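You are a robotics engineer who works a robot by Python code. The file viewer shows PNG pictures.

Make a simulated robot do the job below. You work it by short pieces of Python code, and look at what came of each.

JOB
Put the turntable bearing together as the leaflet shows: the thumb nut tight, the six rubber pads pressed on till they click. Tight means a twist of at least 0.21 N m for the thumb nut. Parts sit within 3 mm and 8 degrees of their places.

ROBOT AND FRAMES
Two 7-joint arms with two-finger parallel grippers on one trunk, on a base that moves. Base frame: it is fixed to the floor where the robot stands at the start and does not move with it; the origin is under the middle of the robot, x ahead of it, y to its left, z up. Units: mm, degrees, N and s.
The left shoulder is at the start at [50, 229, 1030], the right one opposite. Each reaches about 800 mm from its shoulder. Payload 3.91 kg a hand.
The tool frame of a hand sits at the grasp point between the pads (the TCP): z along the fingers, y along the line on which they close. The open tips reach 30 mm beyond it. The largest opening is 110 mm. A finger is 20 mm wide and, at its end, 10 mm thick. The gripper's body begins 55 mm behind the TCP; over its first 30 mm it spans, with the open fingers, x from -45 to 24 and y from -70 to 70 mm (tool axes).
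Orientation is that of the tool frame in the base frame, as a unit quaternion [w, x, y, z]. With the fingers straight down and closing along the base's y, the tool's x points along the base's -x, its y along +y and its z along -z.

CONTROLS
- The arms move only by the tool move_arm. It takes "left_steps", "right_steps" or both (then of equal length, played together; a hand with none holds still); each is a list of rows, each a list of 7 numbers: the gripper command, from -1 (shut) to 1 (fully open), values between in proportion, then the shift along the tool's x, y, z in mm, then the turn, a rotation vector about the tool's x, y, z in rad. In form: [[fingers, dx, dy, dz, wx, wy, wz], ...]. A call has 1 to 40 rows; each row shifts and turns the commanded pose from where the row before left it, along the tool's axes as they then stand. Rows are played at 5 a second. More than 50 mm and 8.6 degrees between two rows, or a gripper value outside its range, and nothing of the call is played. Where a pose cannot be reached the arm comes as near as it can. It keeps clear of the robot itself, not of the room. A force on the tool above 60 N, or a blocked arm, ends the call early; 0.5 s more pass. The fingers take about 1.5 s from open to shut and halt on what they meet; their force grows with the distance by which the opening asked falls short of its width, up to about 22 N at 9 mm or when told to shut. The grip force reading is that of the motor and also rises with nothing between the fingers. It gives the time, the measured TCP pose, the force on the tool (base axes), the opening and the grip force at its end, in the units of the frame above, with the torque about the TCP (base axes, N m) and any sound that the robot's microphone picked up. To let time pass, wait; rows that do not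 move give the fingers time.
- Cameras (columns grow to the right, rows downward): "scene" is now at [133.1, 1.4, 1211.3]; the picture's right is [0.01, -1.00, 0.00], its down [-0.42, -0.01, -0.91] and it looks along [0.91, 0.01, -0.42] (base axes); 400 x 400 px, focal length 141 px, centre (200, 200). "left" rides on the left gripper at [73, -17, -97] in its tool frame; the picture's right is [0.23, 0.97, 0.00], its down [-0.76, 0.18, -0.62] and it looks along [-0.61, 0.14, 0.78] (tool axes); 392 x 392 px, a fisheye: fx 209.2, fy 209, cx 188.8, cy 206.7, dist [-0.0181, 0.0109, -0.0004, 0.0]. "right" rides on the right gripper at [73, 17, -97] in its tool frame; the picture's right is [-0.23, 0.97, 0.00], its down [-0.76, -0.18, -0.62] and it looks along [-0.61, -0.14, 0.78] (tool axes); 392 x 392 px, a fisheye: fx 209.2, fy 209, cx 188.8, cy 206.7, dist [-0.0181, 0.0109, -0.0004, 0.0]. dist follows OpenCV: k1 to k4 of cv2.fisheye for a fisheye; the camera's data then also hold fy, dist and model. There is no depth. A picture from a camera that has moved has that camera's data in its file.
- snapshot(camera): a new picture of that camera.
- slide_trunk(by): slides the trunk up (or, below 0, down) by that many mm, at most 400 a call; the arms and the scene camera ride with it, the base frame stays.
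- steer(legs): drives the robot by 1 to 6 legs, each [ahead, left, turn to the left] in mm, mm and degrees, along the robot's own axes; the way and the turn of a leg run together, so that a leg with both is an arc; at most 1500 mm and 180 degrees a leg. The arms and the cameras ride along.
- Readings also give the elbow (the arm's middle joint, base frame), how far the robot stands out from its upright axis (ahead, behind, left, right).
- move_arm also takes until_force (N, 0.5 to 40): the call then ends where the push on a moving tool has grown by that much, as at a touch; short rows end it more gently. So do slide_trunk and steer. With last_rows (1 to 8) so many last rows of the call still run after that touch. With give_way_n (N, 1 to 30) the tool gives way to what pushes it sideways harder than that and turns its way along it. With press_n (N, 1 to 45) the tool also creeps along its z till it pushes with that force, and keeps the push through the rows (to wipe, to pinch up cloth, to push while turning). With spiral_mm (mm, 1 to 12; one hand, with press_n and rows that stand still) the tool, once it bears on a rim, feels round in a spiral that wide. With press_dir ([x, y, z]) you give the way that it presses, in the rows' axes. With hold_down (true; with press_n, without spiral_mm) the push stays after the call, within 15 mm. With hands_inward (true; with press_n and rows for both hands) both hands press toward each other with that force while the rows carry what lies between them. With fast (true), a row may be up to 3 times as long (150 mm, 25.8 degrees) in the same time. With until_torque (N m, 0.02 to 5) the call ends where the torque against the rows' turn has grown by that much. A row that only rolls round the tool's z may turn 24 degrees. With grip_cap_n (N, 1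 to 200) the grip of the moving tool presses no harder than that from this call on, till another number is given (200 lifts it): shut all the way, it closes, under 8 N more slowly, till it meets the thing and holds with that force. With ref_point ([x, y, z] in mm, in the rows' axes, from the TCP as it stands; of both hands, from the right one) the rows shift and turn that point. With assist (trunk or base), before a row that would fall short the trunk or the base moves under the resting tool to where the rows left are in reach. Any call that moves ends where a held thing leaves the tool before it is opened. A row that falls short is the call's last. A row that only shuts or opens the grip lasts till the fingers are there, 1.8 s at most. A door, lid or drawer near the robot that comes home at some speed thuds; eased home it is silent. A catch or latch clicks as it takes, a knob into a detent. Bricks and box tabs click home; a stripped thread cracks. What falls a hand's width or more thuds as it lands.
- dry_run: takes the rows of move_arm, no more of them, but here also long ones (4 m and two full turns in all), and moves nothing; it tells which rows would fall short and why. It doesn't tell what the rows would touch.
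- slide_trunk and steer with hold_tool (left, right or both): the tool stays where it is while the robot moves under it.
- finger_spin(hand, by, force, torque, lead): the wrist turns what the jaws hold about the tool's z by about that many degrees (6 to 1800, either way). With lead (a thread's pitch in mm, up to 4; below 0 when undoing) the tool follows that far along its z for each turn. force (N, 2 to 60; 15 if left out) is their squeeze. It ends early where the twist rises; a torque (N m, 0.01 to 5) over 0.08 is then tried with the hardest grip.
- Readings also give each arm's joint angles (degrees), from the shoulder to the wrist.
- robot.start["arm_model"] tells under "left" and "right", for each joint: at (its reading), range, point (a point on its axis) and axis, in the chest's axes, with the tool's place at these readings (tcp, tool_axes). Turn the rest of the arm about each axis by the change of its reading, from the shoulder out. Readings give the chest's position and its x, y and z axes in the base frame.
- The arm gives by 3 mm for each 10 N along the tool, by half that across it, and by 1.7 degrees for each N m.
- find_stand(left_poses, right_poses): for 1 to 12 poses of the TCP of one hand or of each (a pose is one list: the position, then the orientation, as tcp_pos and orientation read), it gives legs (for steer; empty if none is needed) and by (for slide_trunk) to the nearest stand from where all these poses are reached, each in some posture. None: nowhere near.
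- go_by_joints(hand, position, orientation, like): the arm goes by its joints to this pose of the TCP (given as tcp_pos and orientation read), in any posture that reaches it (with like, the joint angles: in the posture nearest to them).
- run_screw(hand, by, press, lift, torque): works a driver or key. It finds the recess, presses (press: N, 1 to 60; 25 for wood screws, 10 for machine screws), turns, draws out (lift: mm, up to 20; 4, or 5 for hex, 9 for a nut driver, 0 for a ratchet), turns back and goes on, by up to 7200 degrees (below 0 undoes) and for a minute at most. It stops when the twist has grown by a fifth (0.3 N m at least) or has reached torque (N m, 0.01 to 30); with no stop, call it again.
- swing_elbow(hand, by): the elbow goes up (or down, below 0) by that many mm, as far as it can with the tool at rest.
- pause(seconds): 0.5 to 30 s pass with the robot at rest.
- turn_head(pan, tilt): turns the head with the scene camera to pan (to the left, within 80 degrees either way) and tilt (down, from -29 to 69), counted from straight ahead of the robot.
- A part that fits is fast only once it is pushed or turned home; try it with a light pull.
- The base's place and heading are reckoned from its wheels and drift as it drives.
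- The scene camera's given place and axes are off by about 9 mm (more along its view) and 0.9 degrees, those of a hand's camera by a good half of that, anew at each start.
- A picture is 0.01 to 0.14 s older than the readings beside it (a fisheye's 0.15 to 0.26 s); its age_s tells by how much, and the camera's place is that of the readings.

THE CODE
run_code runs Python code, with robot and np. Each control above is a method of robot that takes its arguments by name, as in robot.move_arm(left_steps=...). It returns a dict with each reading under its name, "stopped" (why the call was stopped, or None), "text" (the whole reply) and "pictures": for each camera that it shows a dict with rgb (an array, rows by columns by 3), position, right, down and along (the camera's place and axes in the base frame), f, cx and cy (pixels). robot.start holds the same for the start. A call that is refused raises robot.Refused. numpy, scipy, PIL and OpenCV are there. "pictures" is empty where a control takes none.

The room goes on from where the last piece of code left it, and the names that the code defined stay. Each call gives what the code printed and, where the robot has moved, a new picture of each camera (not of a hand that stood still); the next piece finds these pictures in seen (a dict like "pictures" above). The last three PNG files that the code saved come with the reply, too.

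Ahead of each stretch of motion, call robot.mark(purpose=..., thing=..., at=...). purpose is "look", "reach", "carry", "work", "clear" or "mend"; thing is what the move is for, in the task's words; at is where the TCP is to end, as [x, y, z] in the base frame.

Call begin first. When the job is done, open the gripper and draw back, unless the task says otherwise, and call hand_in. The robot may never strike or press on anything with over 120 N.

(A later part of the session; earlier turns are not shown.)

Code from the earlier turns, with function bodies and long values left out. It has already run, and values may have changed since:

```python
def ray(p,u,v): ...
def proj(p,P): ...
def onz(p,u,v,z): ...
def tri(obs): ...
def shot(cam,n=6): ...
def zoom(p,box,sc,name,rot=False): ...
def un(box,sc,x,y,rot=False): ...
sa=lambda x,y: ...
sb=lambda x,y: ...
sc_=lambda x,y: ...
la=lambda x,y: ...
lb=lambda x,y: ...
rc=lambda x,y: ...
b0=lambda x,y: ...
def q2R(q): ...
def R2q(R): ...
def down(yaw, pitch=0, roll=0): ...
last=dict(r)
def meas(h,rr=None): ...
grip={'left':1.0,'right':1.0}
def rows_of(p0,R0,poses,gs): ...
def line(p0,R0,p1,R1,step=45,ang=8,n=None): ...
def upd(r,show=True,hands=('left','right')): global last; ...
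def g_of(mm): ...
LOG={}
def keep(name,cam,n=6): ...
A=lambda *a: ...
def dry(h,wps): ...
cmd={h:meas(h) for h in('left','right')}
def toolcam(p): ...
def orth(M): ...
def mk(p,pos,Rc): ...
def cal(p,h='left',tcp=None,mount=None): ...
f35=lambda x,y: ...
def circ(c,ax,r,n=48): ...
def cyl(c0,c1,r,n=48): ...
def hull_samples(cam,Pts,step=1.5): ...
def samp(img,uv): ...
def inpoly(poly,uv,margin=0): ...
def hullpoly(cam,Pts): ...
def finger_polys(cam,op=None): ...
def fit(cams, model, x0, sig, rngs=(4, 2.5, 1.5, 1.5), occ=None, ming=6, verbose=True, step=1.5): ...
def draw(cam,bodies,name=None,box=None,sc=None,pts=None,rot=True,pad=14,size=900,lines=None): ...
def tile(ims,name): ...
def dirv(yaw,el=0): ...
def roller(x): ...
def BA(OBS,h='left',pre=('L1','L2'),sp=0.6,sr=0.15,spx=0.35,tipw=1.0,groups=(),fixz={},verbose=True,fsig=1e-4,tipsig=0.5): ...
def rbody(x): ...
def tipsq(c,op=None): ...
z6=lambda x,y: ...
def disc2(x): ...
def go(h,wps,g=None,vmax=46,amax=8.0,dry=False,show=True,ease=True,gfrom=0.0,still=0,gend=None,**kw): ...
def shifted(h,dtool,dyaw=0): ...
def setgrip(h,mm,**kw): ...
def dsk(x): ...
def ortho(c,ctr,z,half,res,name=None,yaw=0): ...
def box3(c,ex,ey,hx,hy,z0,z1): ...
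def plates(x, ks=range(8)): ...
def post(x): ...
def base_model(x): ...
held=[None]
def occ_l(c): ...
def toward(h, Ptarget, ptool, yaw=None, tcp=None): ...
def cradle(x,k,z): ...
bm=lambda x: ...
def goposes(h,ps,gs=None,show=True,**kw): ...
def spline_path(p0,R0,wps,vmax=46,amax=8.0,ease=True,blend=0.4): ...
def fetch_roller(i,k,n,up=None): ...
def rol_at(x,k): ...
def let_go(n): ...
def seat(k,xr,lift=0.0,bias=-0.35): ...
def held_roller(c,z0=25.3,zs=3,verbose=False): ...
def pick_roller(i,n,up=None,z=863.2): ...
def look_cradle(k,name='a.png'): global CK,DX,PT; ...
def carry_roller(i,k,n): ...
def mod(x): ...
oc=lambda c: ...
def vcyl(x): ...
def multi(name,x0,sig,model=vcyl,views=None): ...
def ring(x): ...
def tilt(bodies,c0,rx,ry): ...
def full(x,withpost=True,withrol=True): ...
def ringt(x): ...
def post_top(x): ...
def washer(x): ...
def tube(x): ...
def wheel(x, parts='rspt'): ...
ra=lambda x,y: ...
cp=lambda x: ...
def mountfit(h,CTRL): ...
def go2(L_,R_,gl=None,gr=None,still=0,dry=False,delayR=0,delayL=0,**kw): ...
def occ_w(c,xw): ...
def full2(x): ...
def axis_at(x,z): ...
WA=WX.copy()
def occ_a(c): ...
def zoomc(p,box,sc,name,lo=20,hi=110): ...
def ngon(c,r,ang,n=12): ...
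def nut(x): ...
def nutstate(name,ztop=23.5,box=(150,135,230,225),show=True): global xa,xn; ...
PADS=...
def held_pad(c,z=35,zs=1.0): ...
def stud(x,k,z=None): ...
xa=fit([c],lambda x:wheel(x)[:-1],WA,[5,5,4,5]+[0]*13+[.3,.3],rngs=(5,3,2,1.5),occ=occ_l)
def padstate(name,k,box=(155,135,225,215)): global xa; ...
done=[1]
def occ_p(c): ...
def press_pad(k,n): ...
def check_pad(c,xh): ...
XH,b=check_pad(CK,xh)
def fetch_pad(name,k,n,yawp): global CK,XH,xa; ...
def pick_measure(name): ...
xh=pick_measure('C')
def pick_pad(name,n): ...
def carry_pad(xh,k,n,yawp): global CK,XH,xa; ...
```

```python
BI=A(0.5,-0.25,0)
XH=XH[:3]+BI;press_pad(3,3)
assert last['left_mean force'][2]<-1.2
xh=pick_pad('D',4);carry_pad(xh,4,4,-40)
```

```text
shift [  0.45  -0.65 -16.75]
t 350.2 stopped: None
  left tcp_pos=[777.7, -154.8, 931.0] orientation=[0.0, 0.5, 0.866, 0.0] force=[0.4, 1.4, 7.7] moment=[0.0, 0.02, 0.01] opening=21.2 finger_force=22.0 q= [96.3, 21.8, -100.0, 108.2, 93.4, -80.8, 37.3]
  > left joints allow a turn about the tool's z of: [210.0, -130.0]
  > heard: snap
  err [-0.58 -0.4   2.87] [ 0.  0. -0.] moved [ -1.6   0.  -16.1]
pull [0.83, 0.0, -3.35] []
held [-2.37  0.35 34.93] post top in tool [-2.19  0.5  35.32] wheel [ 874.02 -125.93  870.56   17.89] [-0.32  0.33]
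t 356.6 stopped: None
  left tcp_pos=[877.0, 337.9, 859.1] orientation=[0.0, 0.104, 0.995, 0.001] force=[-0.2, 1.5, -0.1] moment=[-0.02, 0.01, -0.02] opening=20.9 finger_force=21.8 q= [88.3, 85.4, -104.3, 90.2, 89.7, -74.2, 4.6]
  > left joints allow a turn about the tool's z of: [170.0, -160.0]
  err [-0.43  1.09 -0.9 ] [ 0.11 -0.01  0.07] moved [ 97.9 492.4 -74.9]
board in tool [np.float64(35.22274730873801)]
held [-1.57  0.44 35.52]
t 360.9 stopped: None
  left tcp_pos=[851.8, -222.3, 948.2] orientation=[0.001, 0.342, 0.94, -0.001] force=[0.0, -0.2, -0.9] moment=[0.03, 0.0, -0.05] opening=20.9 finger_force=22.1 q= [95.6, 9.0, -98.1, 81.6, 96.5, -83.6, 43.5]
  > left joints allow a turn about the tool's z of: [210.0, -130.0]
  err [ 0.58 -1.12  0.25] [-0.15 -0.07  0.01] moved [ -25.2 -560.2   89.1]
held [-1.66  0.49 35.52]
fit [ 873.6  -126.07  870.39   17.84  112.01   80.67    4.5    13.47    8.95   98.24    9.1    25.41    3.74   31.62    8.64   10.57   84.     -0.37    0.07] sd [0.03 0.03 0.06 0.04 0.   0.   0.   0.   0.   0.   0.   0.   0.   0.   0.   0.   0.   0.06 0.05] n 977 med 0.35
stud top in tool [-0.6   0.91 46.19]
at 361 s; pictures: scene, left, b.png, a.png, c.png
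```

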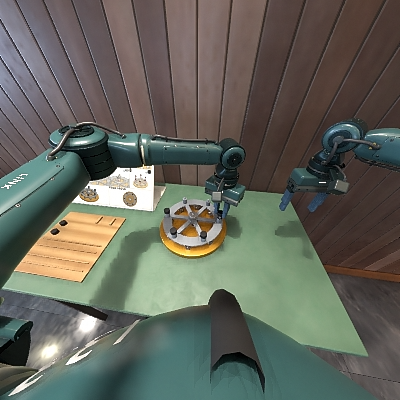

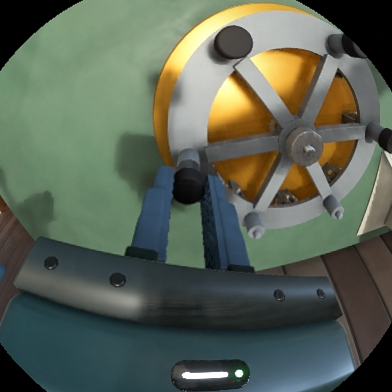

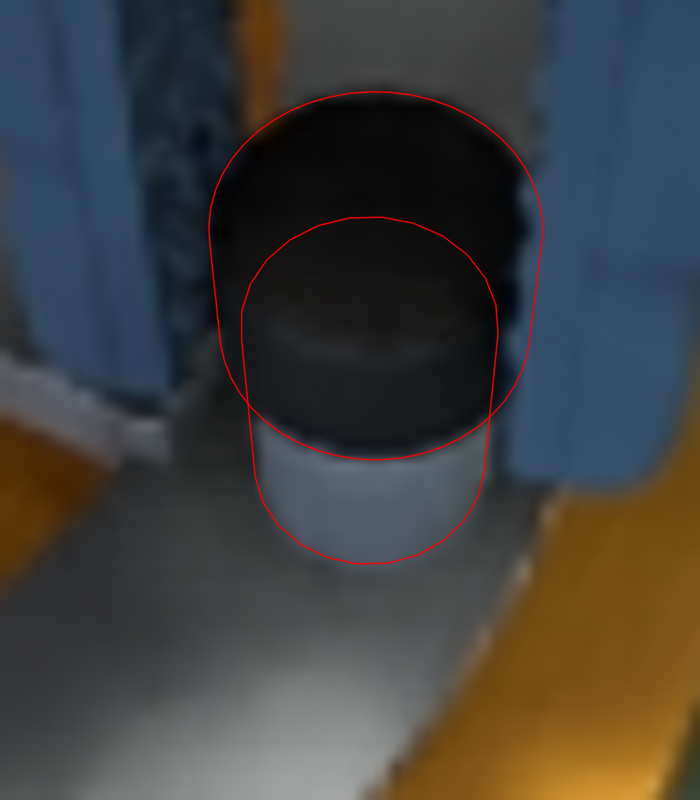

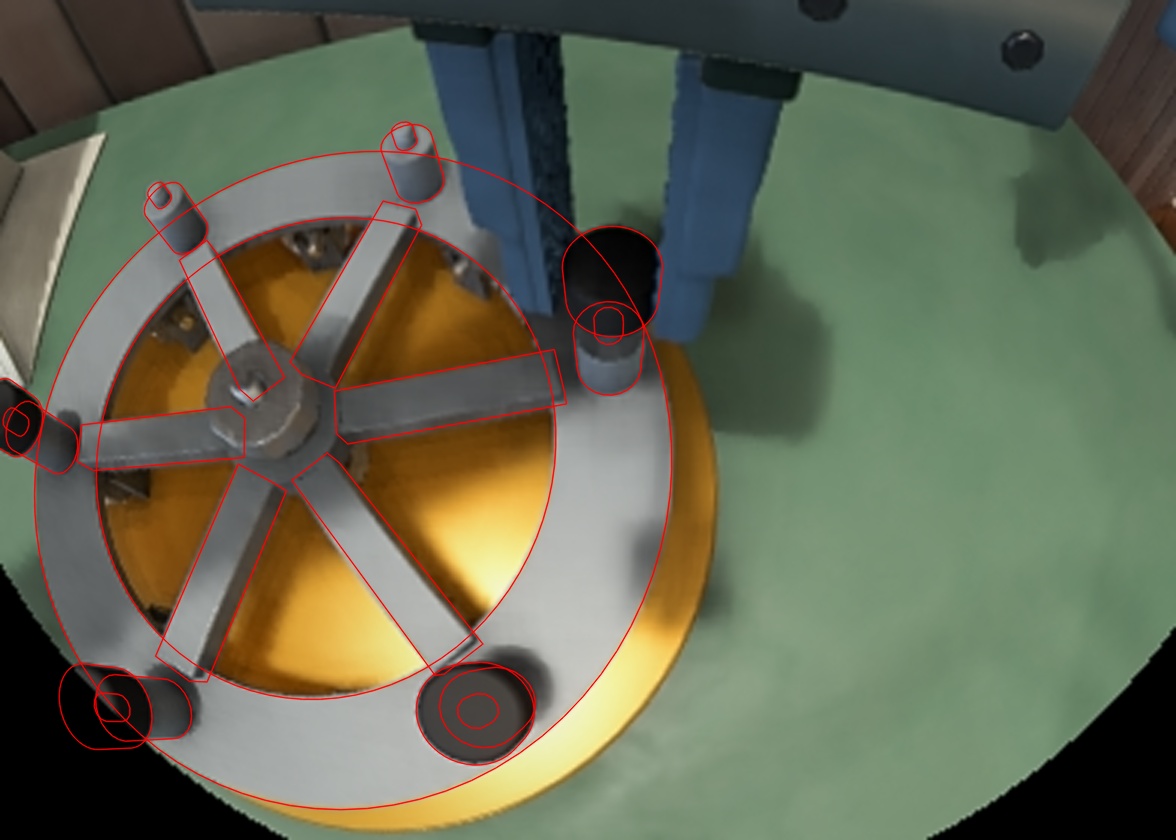

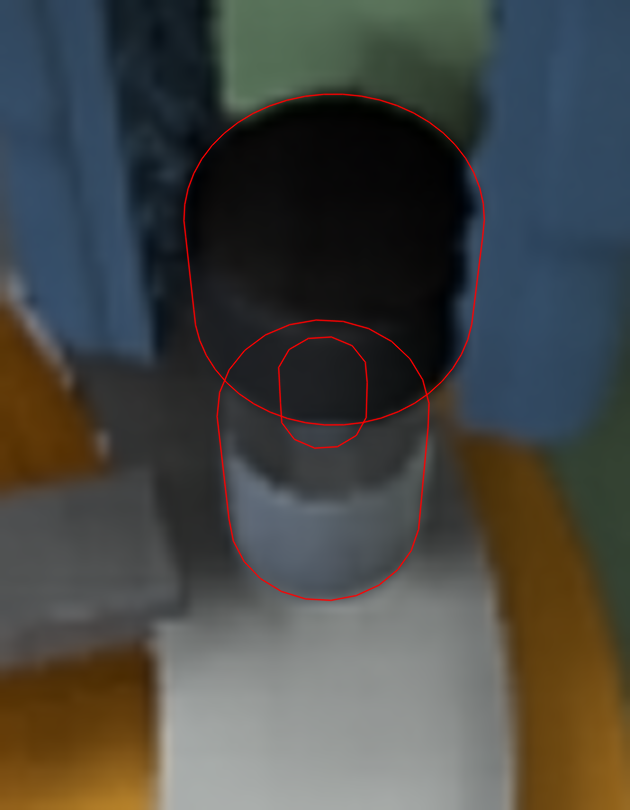

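```python
XH=XH[:3]+BI*0.8;press_pad(4,4)
assert last['left_mean force'][2]<-1.2
xh=pick_pad('E',5);carry_pad(xh,5,5,-25)
```

```text
shift [ -0.09   0.87 -16.88]
t 363.5 stopped: None
  left tcp_pos=[852.8, -220.7, 931.8] orientation=[0.002, 0.342, 0.94, -0.001] force=[-0.5, 0.6, 7.0] moment=[0.12, 0.03, -0.05] opening=20.9 finger_force=22.8 q= [93.8, 8.9, -98.9, 81.4, 94.9, -82.2, 43.5]
  > left joints allow a turn about the tool's z of: [210.0, -130.0]
  > heard: snap
  err [ 1.67 -0.39  4.33] [-0.19 -0.18  0.01] moved [  1.    1.6 -16.4]
pull [0.6, -0.17, -1.83] []
held [-1.47  0.46 35.24] post top in tool [-0.59  0.33 34.73] wheel [ 874.3  -124.78  871.86   17.84] [-0.31  0.14]
t 370.3 stopped: None
  left tcp_pos=[922.2, 395.1, 860.9] orientation=[0.0, 0.103, 0.995, -0.001] force=[0.7, 0.4, 0.1] moment=[-0.02, -0.04, -0.01] opening=20.9 finger_force=21.9 q= [90.6, 77.7, -108.5, 68.8, 96.9, -73.5, -10.3]
  > left joints allow a turn about the tool's z of: [160.0, -180.0]
  err [0.47 1.59 0.9 ] [-0.11  0.01  0.18] moved [ 70.7 615.9 -71.3]
board in tool [np.float64(35.963604995351034)]
held [-1.61  0.54 36.26]
t 374.6 stopped: None
  left tcp_pos=[944.6, -192.8, 947.8] orientation=[-0.002, 0.217, 0.976, 0.001] force=[0.0, -0.7, -0.9] moment=[-0.01, -0.03, -0.01] opening=20.9 finger_force=21.7 q= [94.6, 8.0, -99.1, 61.0, 98.2, -85.0, 38.9]
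  > left joints allow a turn about the tool's z of: [210.0, -130.0]
  err [ 0.1  -1.33 -0.89] [ 0.16  0.2  -0.07] moved [  22.4 -587.9   86.9]
held [-1.65  0.5  36.26]
fit [ 872.15 -125.78  869.93   17.88  112.01   80.67    4.5    13.47    8.95   98.24    9.1    25.41    3.74   31.62    8.64   10.57   84.     -0.32    0.2 ] sd [0.03 0.03 0.08 0.03 0.   0.   0.   0.   0.   0.   0.   0.   0.   0.   0.   0.   0.   0.06 0.07] n 792 med 0.23
stud top in tool [-0.1   1.15 46.25]
at 375 s; pictures: scene, left, b.png, a.png, c.png
```

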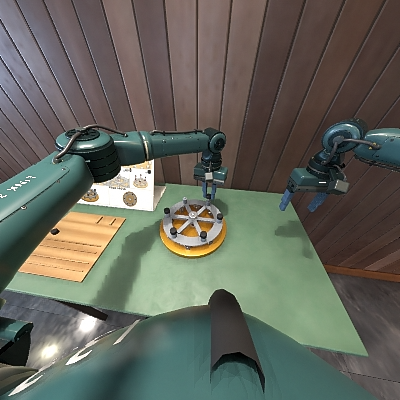

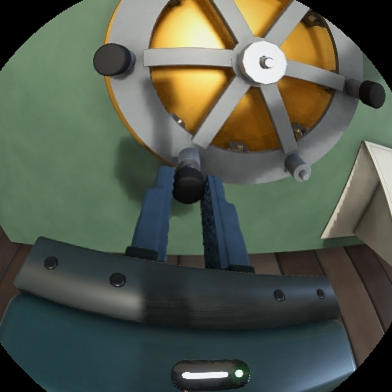

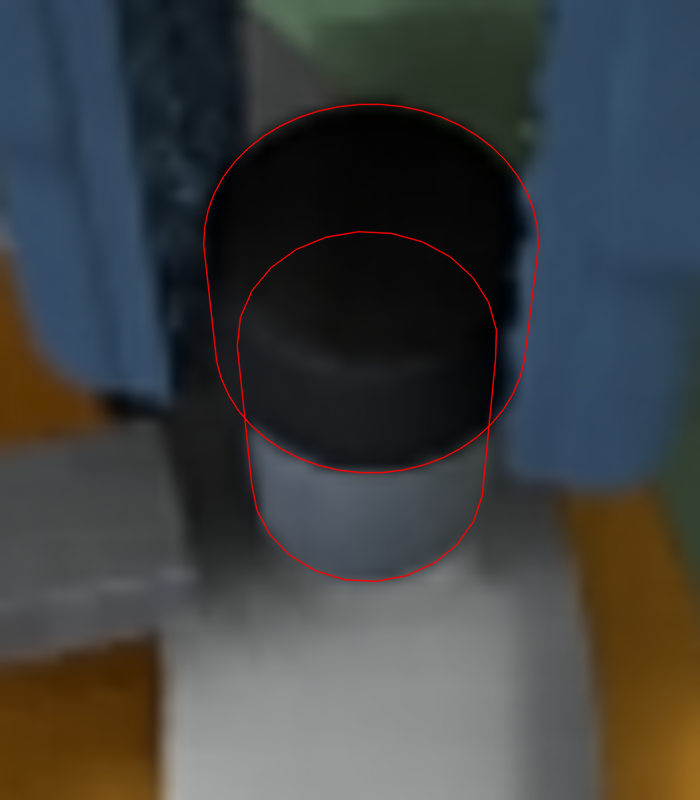

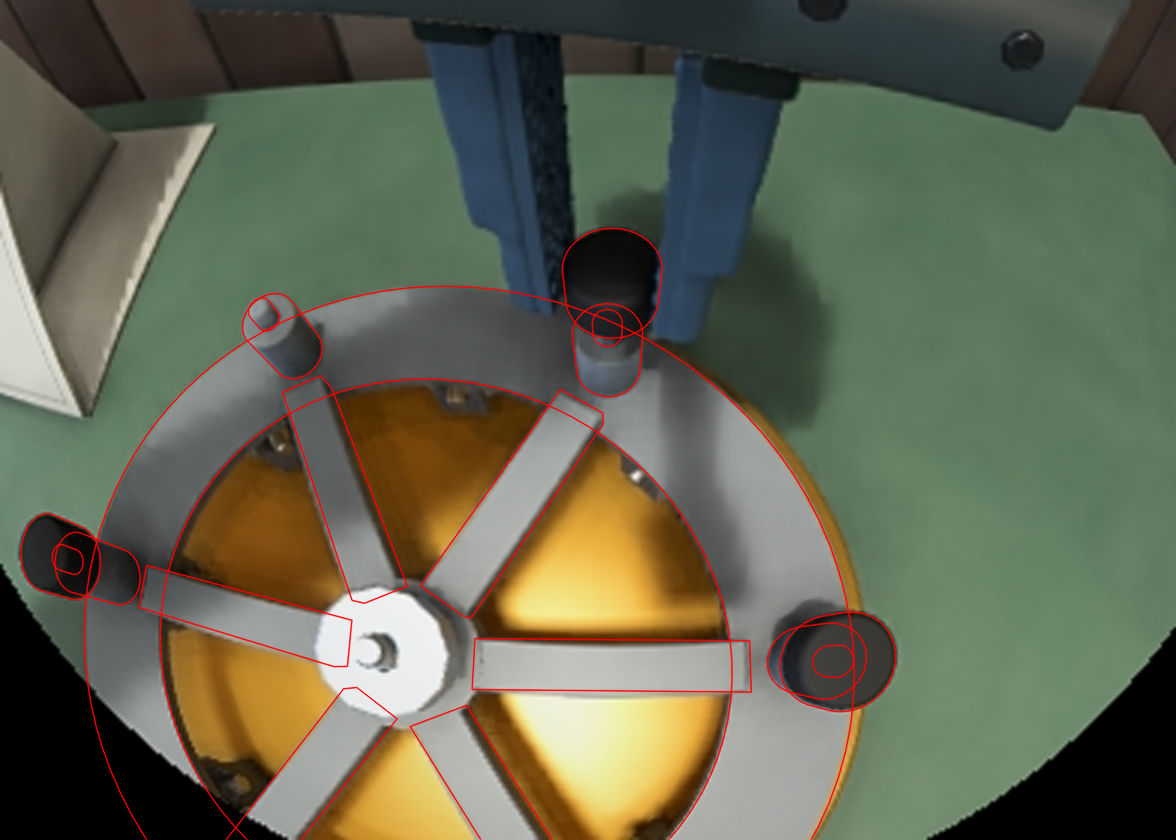

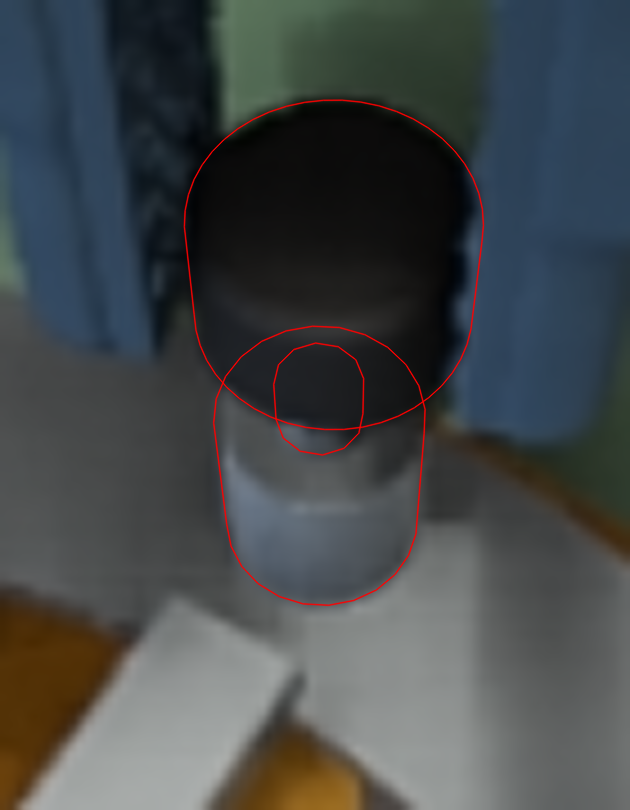

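```python
XH=XH[:3]+BI;press_pad(5,5)
assert last['left_mean force'][2]<-1.2
xh=pick_pad('F',6)
x2,_=held_pad(cal(LOG['padFg']),35.6,0.5);print(x2)
if abs(x2[2]-35.6)<2 and abs(x2[0]-xh[0])<2: xh=x2[:3]
carry_pad(xh,0,6,-20)
```

```text
shift [ -0.61   1.28 -16.19]
t 377.2 stopped: None
  left tcp_pos=[945.3, -190.7, 930.8] orientation=[-0.001, 0.217, 0.976, -0.001] force=[3.1, -2.4, 6.4] moment=[-0.03, -0.02, -0.01] opening=20.9 finger_force=22.1 q= [92.8, 8.3, -99.5, 61.6, 96.8, -83.3, 39.2]
  > left joints allow a turn about the tool's z of: [210.0, -130.0]
  > heard: snap
  err [ 1.41 -0.52  1.9 ] [-0.09  0.14 -0.07] moved [  0.7   2.1 -17. ]
pull [2.99, -3.13, -1.58] []
held [-0.91  0.27 35.03] post top in tool [-0.54  0.43 35.44] wheel [ 873.33 -124.23  870.05   17.86] [-0.36 -0.07]
t 384.4 stopped: None
  left tcp_pos=[880.1, 397.5, 858.7] orientation=[0.001, 0.106, 0.994, 0.0] force=[0.4, 0.4, 0.0] moment=[0.0, 0.02, 0.02] opening=20.7 finger_force=22.2 q= [85.4, 86.1, -102.3, 79.3, 92.9, -73.3, -7.8]
  > left joints allow a turn about the tool's z of: [160.0, -180.0]
  err [-0.33 -0.71 -1.3 ] [-0.01 -0.11 -0.17] moved [-65.4 587.7 -72.1]
board in tool []
held [-1.18  0.43 34.9 ]
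[-1.45  0.5  35.34 11.   12.5   0.  ]
t 388.6 stopped: None
  left tcp_pos=[967.2, -95.4, 947.3] orientation=[0.0, 0.173, 0.985, -0.001] force=[-0.1, -0.8, 0.0] moment=[0.03, 0.05, -0.01] opening=20.7 finger_force=22.1 q= [91.2, 23.9, -93.0, 71.9, 91.9, -87.8, 39.7]
  > left joints allow a turn about the tool's z of: [210.0, -130.0]
  err [ 1.95  0.18 -0.46] [-0.11  0.02  0.08] moved [  87.1 -492.9   88.6]
held [-1.49  0.52 35.34]
fit [ 874.31 -125.41  870.64   17.96  112.01   80.67    4.5    13.47    8.95   98.24    9.1    25.41    3.74   31.62    8.64   10.57   84.     -0.11   -0.25] sd [0.03 0.03 0.07 0.03 0.   0.   0.   0.   0.   0.   0.   0.   0.   0.   0.   0.   0.   0.05 0.07] n 787 med 0.2
stud top in tool [-0.42  0.55 45.03]
at 389 s; pictures: scene, left, b.png, a.png, c.png
```

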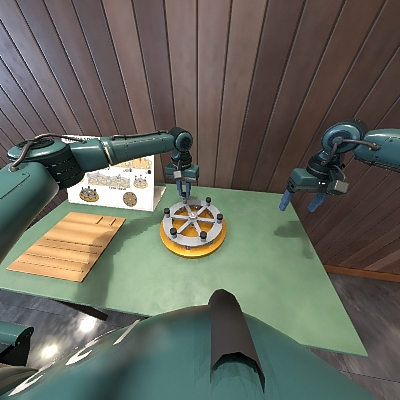

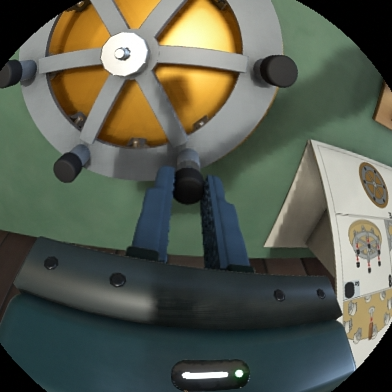

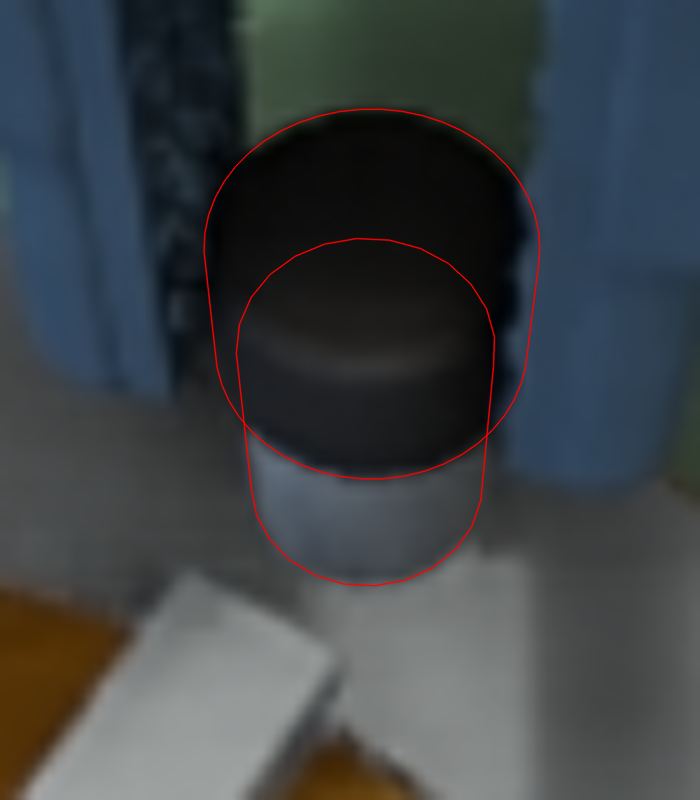

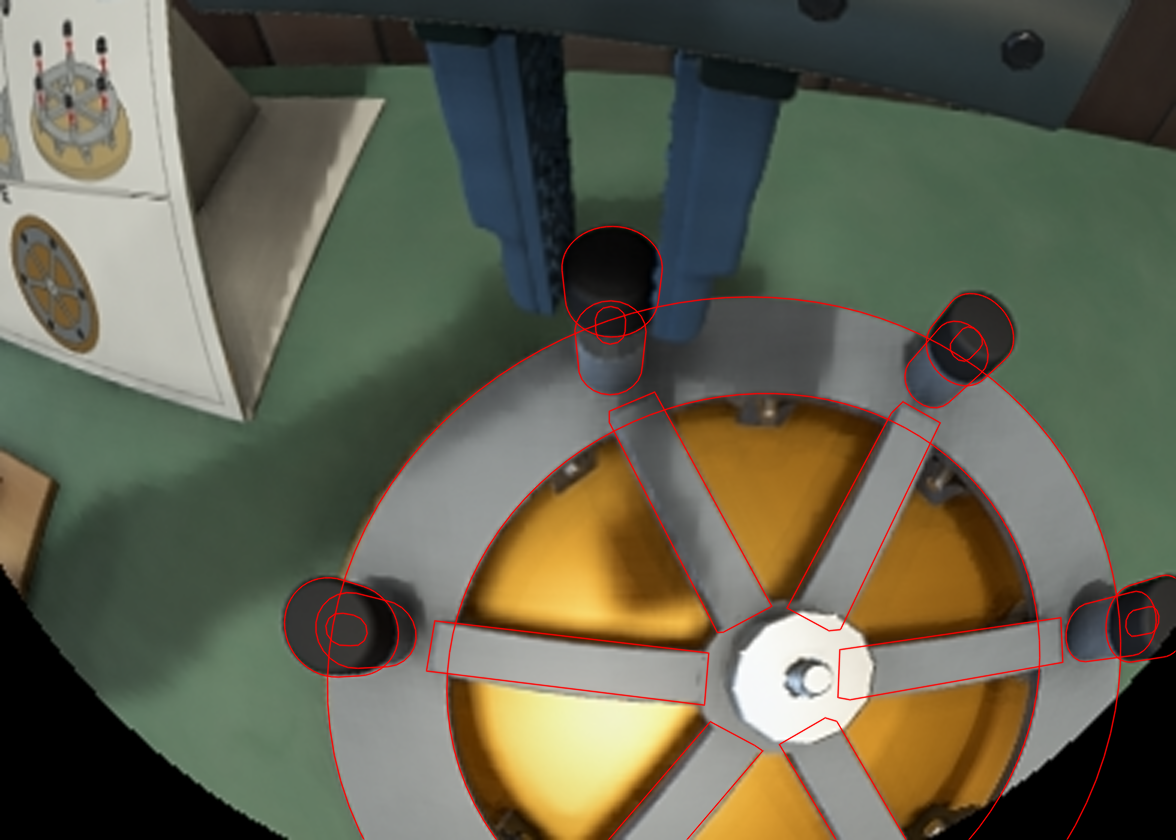

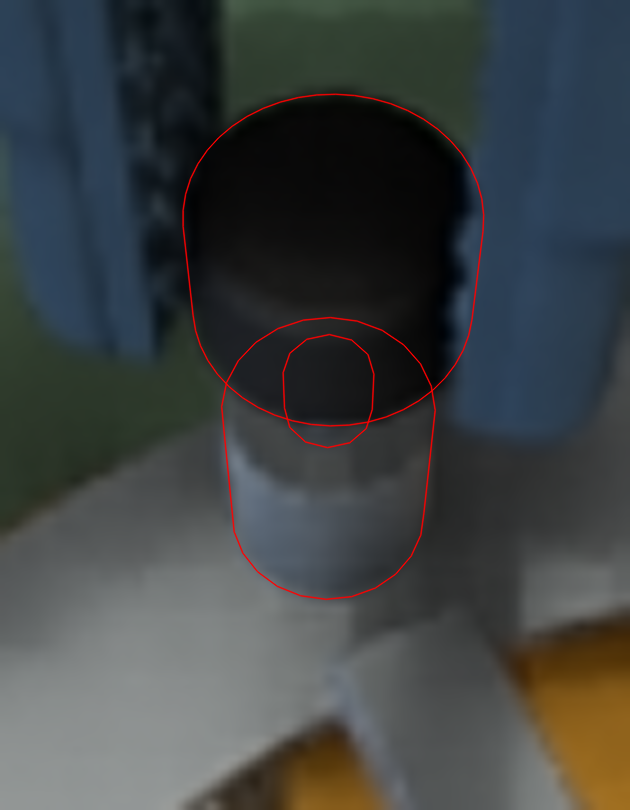

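```python
XH=XH[:3]+BI*1.2;press_pad(0,6)
```

```text
shift [ -0.33   0.45 -15.91]
t 391.2 stopped: None
  left tcp_pos=[966.6, -94.5, 930.2] orientation=[0.001, 0.173, 0.985, -0.001] force=[-0.6, 0.5, 5.4] moment=[0.05, -0.01, 0.0] opening=20.7 finger_force=21.7 q= [89.5, 23.9, -93.4, 71.8, 90.6, -86.4, 39.7]
  > left joints allow a turn about the tool's z of: [210.0, -130.0]
  > heard: snap
  err [1.68 0.62 1.94] [-0.13 -0.09  0.08] moved [ -0.6   0.9 -17.1]
pull [-0.15, -0.18, 0.18] []
held [-1.38  0.44 35.12] post top in tool [-0.56  0.31 34.88] wheel [ 873.69 -124.63  870.01   17.96] [-0.11 -0.08]
at 392 s; pictures: scene, left, b.png
```

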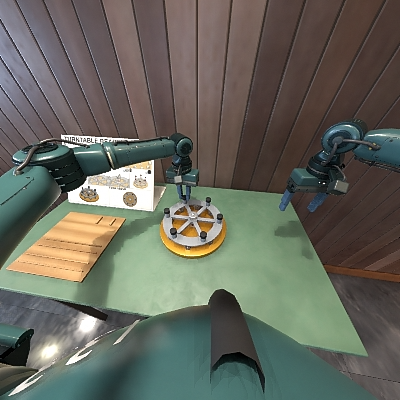

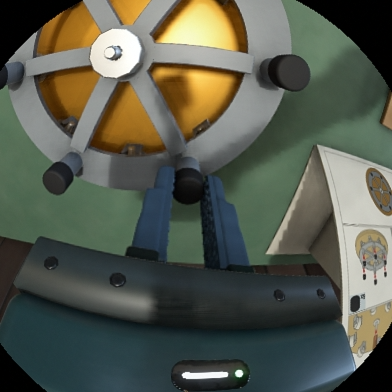

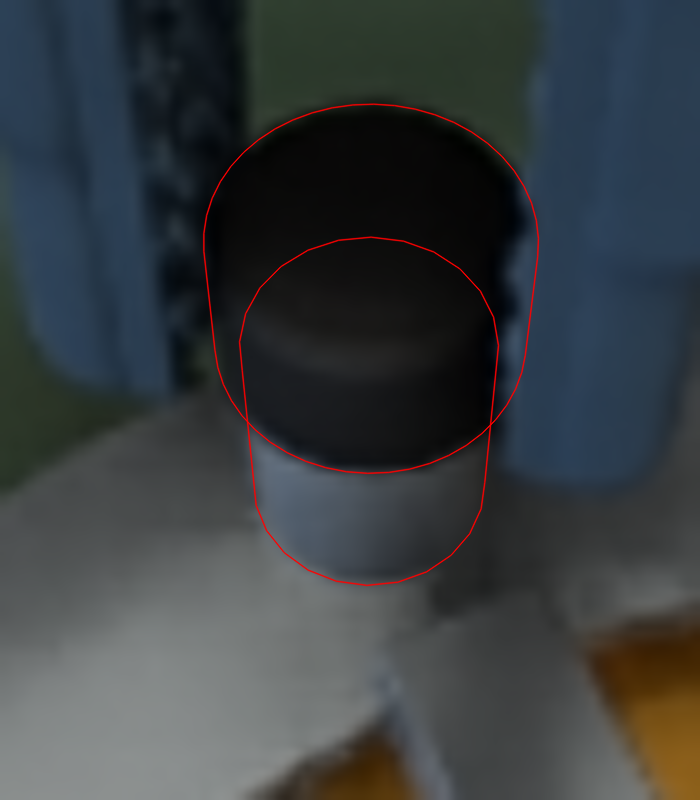

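```python
import inspect
print(cmd['left'], grip)
print(meas('left'))
```

```text
(array([964.92, -95.12, 932.36]), Rotation.from_matrix(array([[-0.94,  0.34,  0.  ],
                            [ 0.34,  0.94,  0.  ],
                            [ 0.  ,  0.  , -1.  ]]))) {'left': -1, 'right': 0.4545454545454546}
(array([966.5, -94.5, 930.3]), Rotation.from_matrix(array([[-0.94,  0.34,  0.  ],
                            [ 0.34,  0.94,  0.  ],
                            [ 0.  ,  0.  , -1.  ]])))
at 392 s; pictures: none, as the robot has not moved
```

```python
robot.mark(purpose="work", thing="sixth rubber pad (light pull to check it holds)", at=[966.5,-94.5,932])
r=robot.move_arm(left_steps=[[-1,0,0,-0.8,0,0,0],[-1,0,0,-0.7,0,0,0],[-1,0,0,0,0,0,0],[-1,0,0,0,0,0,0],[-1,0,0,0,0,0,0]])
upd(r,hands=('left',))
cmd['left']=(cmd['left'][0]+np.array([0,0,1.5]),cmd['left'][1])
print(r['text'])
```

```text
t 393.4 stopped: None
  left tcp_pos=[966.3, -94.6, 931.5] orientation=[0.0, 0.173, 0.985, 0.001] force=[-0.4, 0.0, -3.5] moment=[0.12, -0.07, -0.05] opening=20.7 finger_force=21.8 q= [89.6, 23.9, -93.3, 72.0, 90.6, -86.7, 39.8]
  > left joints allow a turn about the tool's z of: [210.0, -130.0]
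time: 393.4
left_tcp_pos: [966.3, -94.6, 931.5]
left_orientation: [0.0, 0.173, 0.985, 0.001]
left_force: [-0.4, 0.0, -3.5]
left_mean force: [-0.93, -0.11, -3.48]
left_moment: [0.12, -0.07, -0.05]
left_opening: 20.7
left_finger_force: 21.8
left_joint angles: [89.6, 23.9, -93.3, 72.0, 90.6, -86.7, 39.8]
left_elbow: [797.5, 154.2, 1138.8]
right_tcp_pos: [810.8, -450.0, 1000.8]
right_orientation: [-0.001, 0.052, 0.999, 0.0]
right_force: [0.0, 0.3, 0.4]
right_mean force: [-0.01, -0.1, 0.02]
right_moment: [0.01, 0.02, 0.03]
right_opening: 80.0
right_finger_force: 0.2
right_joint angles: [102.0, 50.9, -97.5, 98.3, -82.3, 90.8, -138.9]
right_elbow: [553.8, -607.5, 1183.3]
left joints allow a turn about the tool's z of: [210.0, -130.0]
trunk travel left (down, up): [-362.0, 141.0]
robot x, y, heading: [396.8, -107.7, -11.5]
stands out: [605.0, 295.0, 401.0, 523.0]
chest position: [395.7, -107.3, 1141.8]
chest axes: [[0.9794, -0.2019, -0.0002], [0.2019, 0.9794, 0.0], [0.0002, 0.0, 1.0]]
head pan, tilt: [7.9, 42.0]
at 393 s; pictures: scene
```

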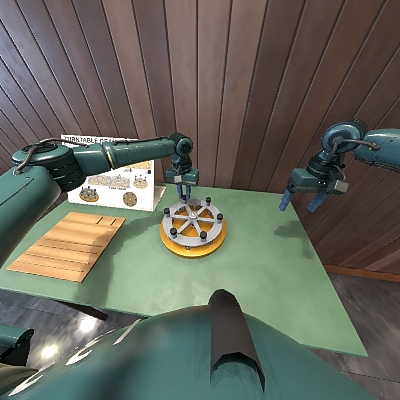

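```python
p0,R0=cmd['left']
wps=[(A(p0[0],p0[1],968),R0,18),(A(930,-75,1003),down(-26),35),(A(800,0,1015),down(-40),40)]
go('left',wps,g=g_of(33),dry=True)
ps=spline_path(p0,R0,wps,46,8.0,True)
for p in ps: print(np.round(p[0],1))
```

```text
9 every row is in reach
[964.9 -95.1 942.8]
[964.8 -95.1 959.1]
[955.2 -89.5 977.4]
[934.1 -77.4 996.8]
[ 906.1  -61.2 1005.2]
[ 874.9  -43.2 1008.1]
[ 843.7  -25.2 1011. ]
[ 812.5   -7.2 1013.8]
[ 800.    0. 1015.]
at 393 s; pictures: scene
```

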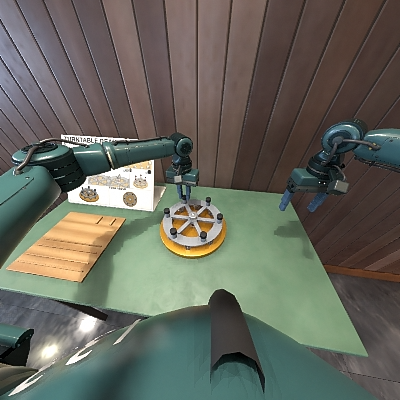

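```python
robot.mark(purpose="clear", thing="sixth rubber pad", at=[800,0,1015])
p0,R0=cmd['left']
ps=spline_path(p0,R0,wps,46,8.0,True)
gs=[g_of(33)]*3+[g_of(80)]*(len(ps)-3)
rows=[[g_of(33),0,0,0,0,0,0]]+rows_of(p0,R0,ps,gs)
r=robot.move_arm(left_steps=rows)
upd(r,hands=('left',))
cmd['left']=(A(800,0,1015),down(-40));grip['left']=g_of(80)
```

```text
t 396.3 stopped: None
  left tcp_pos=[801.2, -0.6, 1015.1] orientation=[-0.001, 0.341, 0.94, -0.001] force=[-0.2, -0.4, -0.5] moment=[0.01, -0.01, 0.04] opening=80.3 finger_force=0.1 q= [98.8, 51.7, -87.6, 121.0, 99.6, -95.1, 41.6]
  > left joints allow a turn about the tool's z of: [210.0, -130.0]
at 396 s; pictures: scene, left
```

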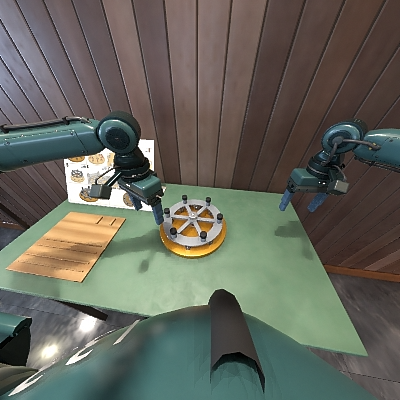

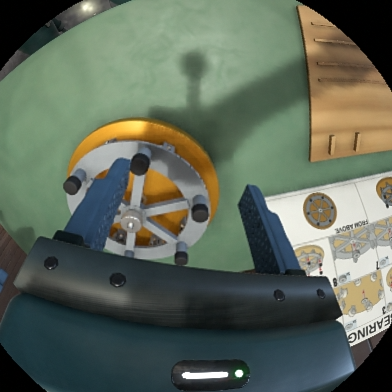

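```python
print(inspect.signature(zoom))
ps_=keep('final_scene','scene',8); pl=keep('final_left','left',8); pr=keep('final_right','right',8)
zoom(ps_,(150,185,240,265),9,'a.png',0)
zoom(pl,(55,105,235,285),5,'b.png',0)
from PIL import Image
Image.fromarray(np.clip(pr['rgb'],0,255).astype(np.uint8)).resize((784,784),Image.LANCZOS).save('c.png')
```

```text
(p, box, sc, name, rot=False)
at 396 s; pictures: a.png, b.png, c.png
```

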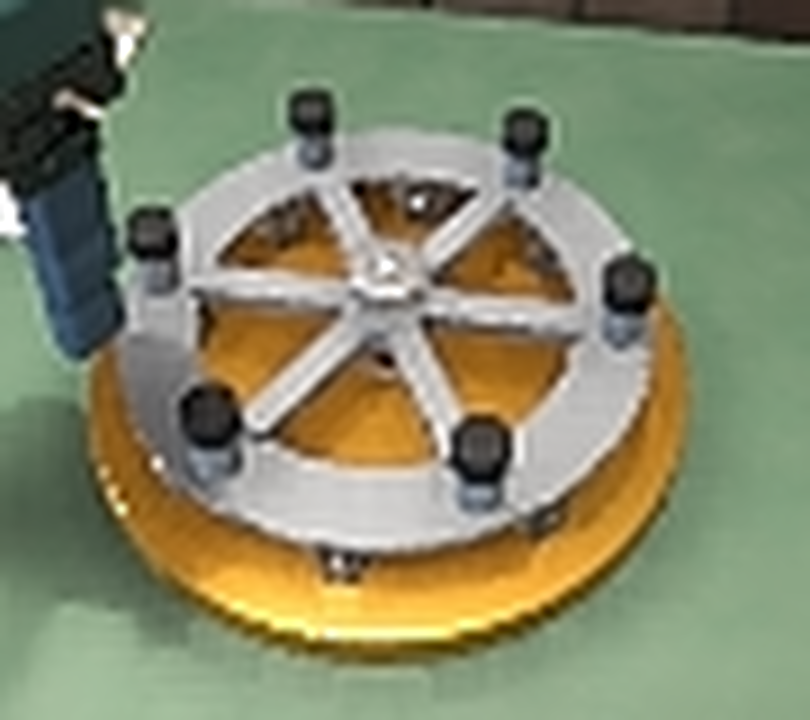

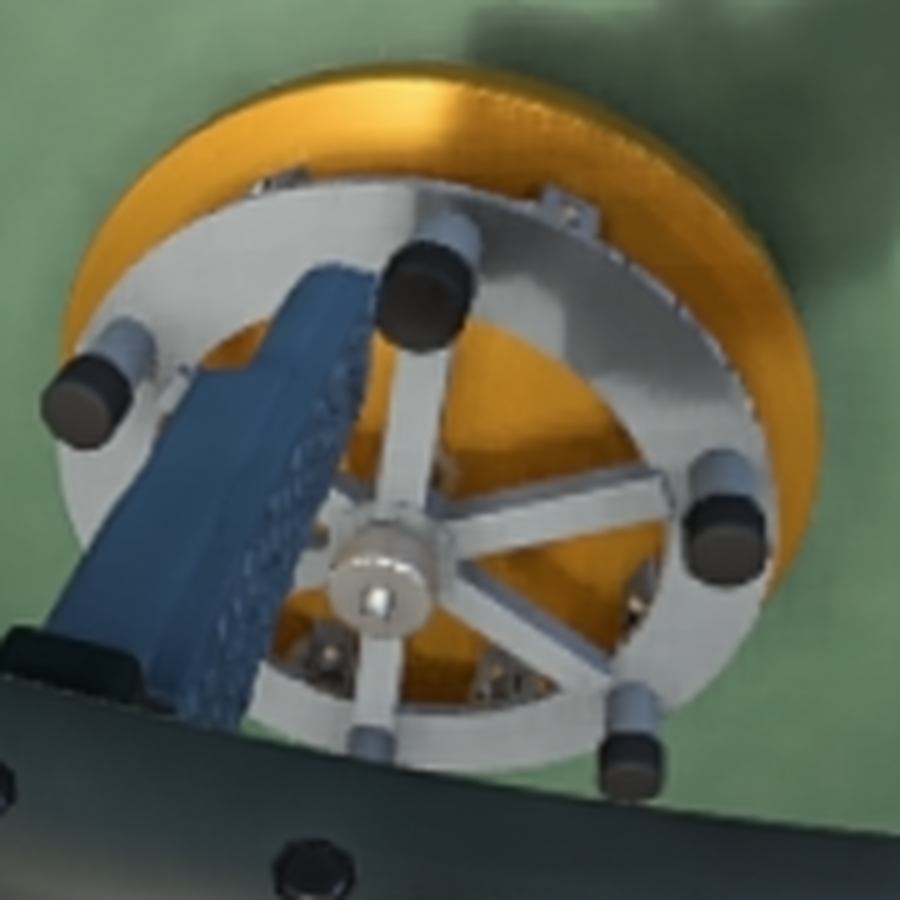

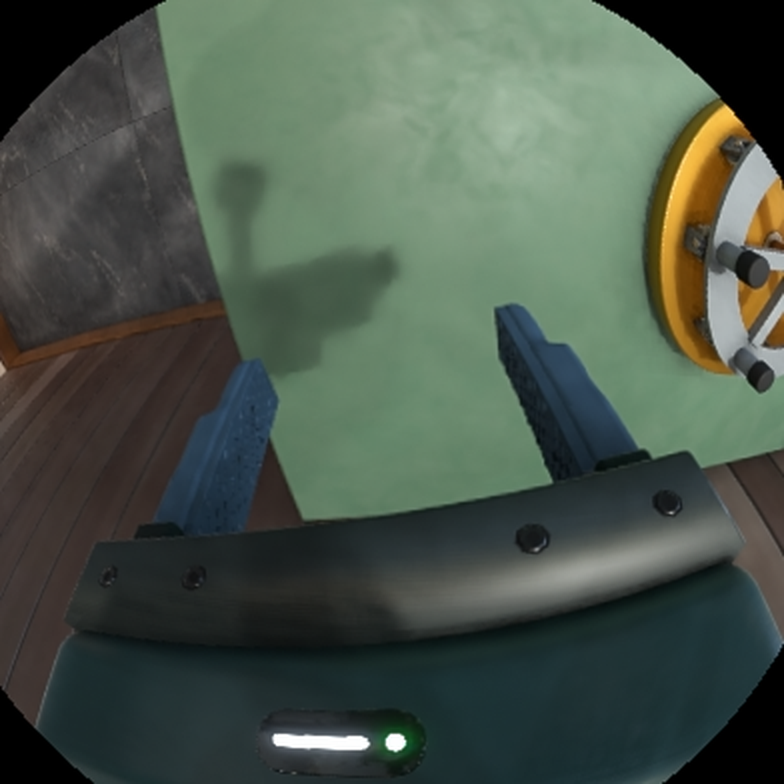

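Request:
hand_in()

```text
Handed in.
```

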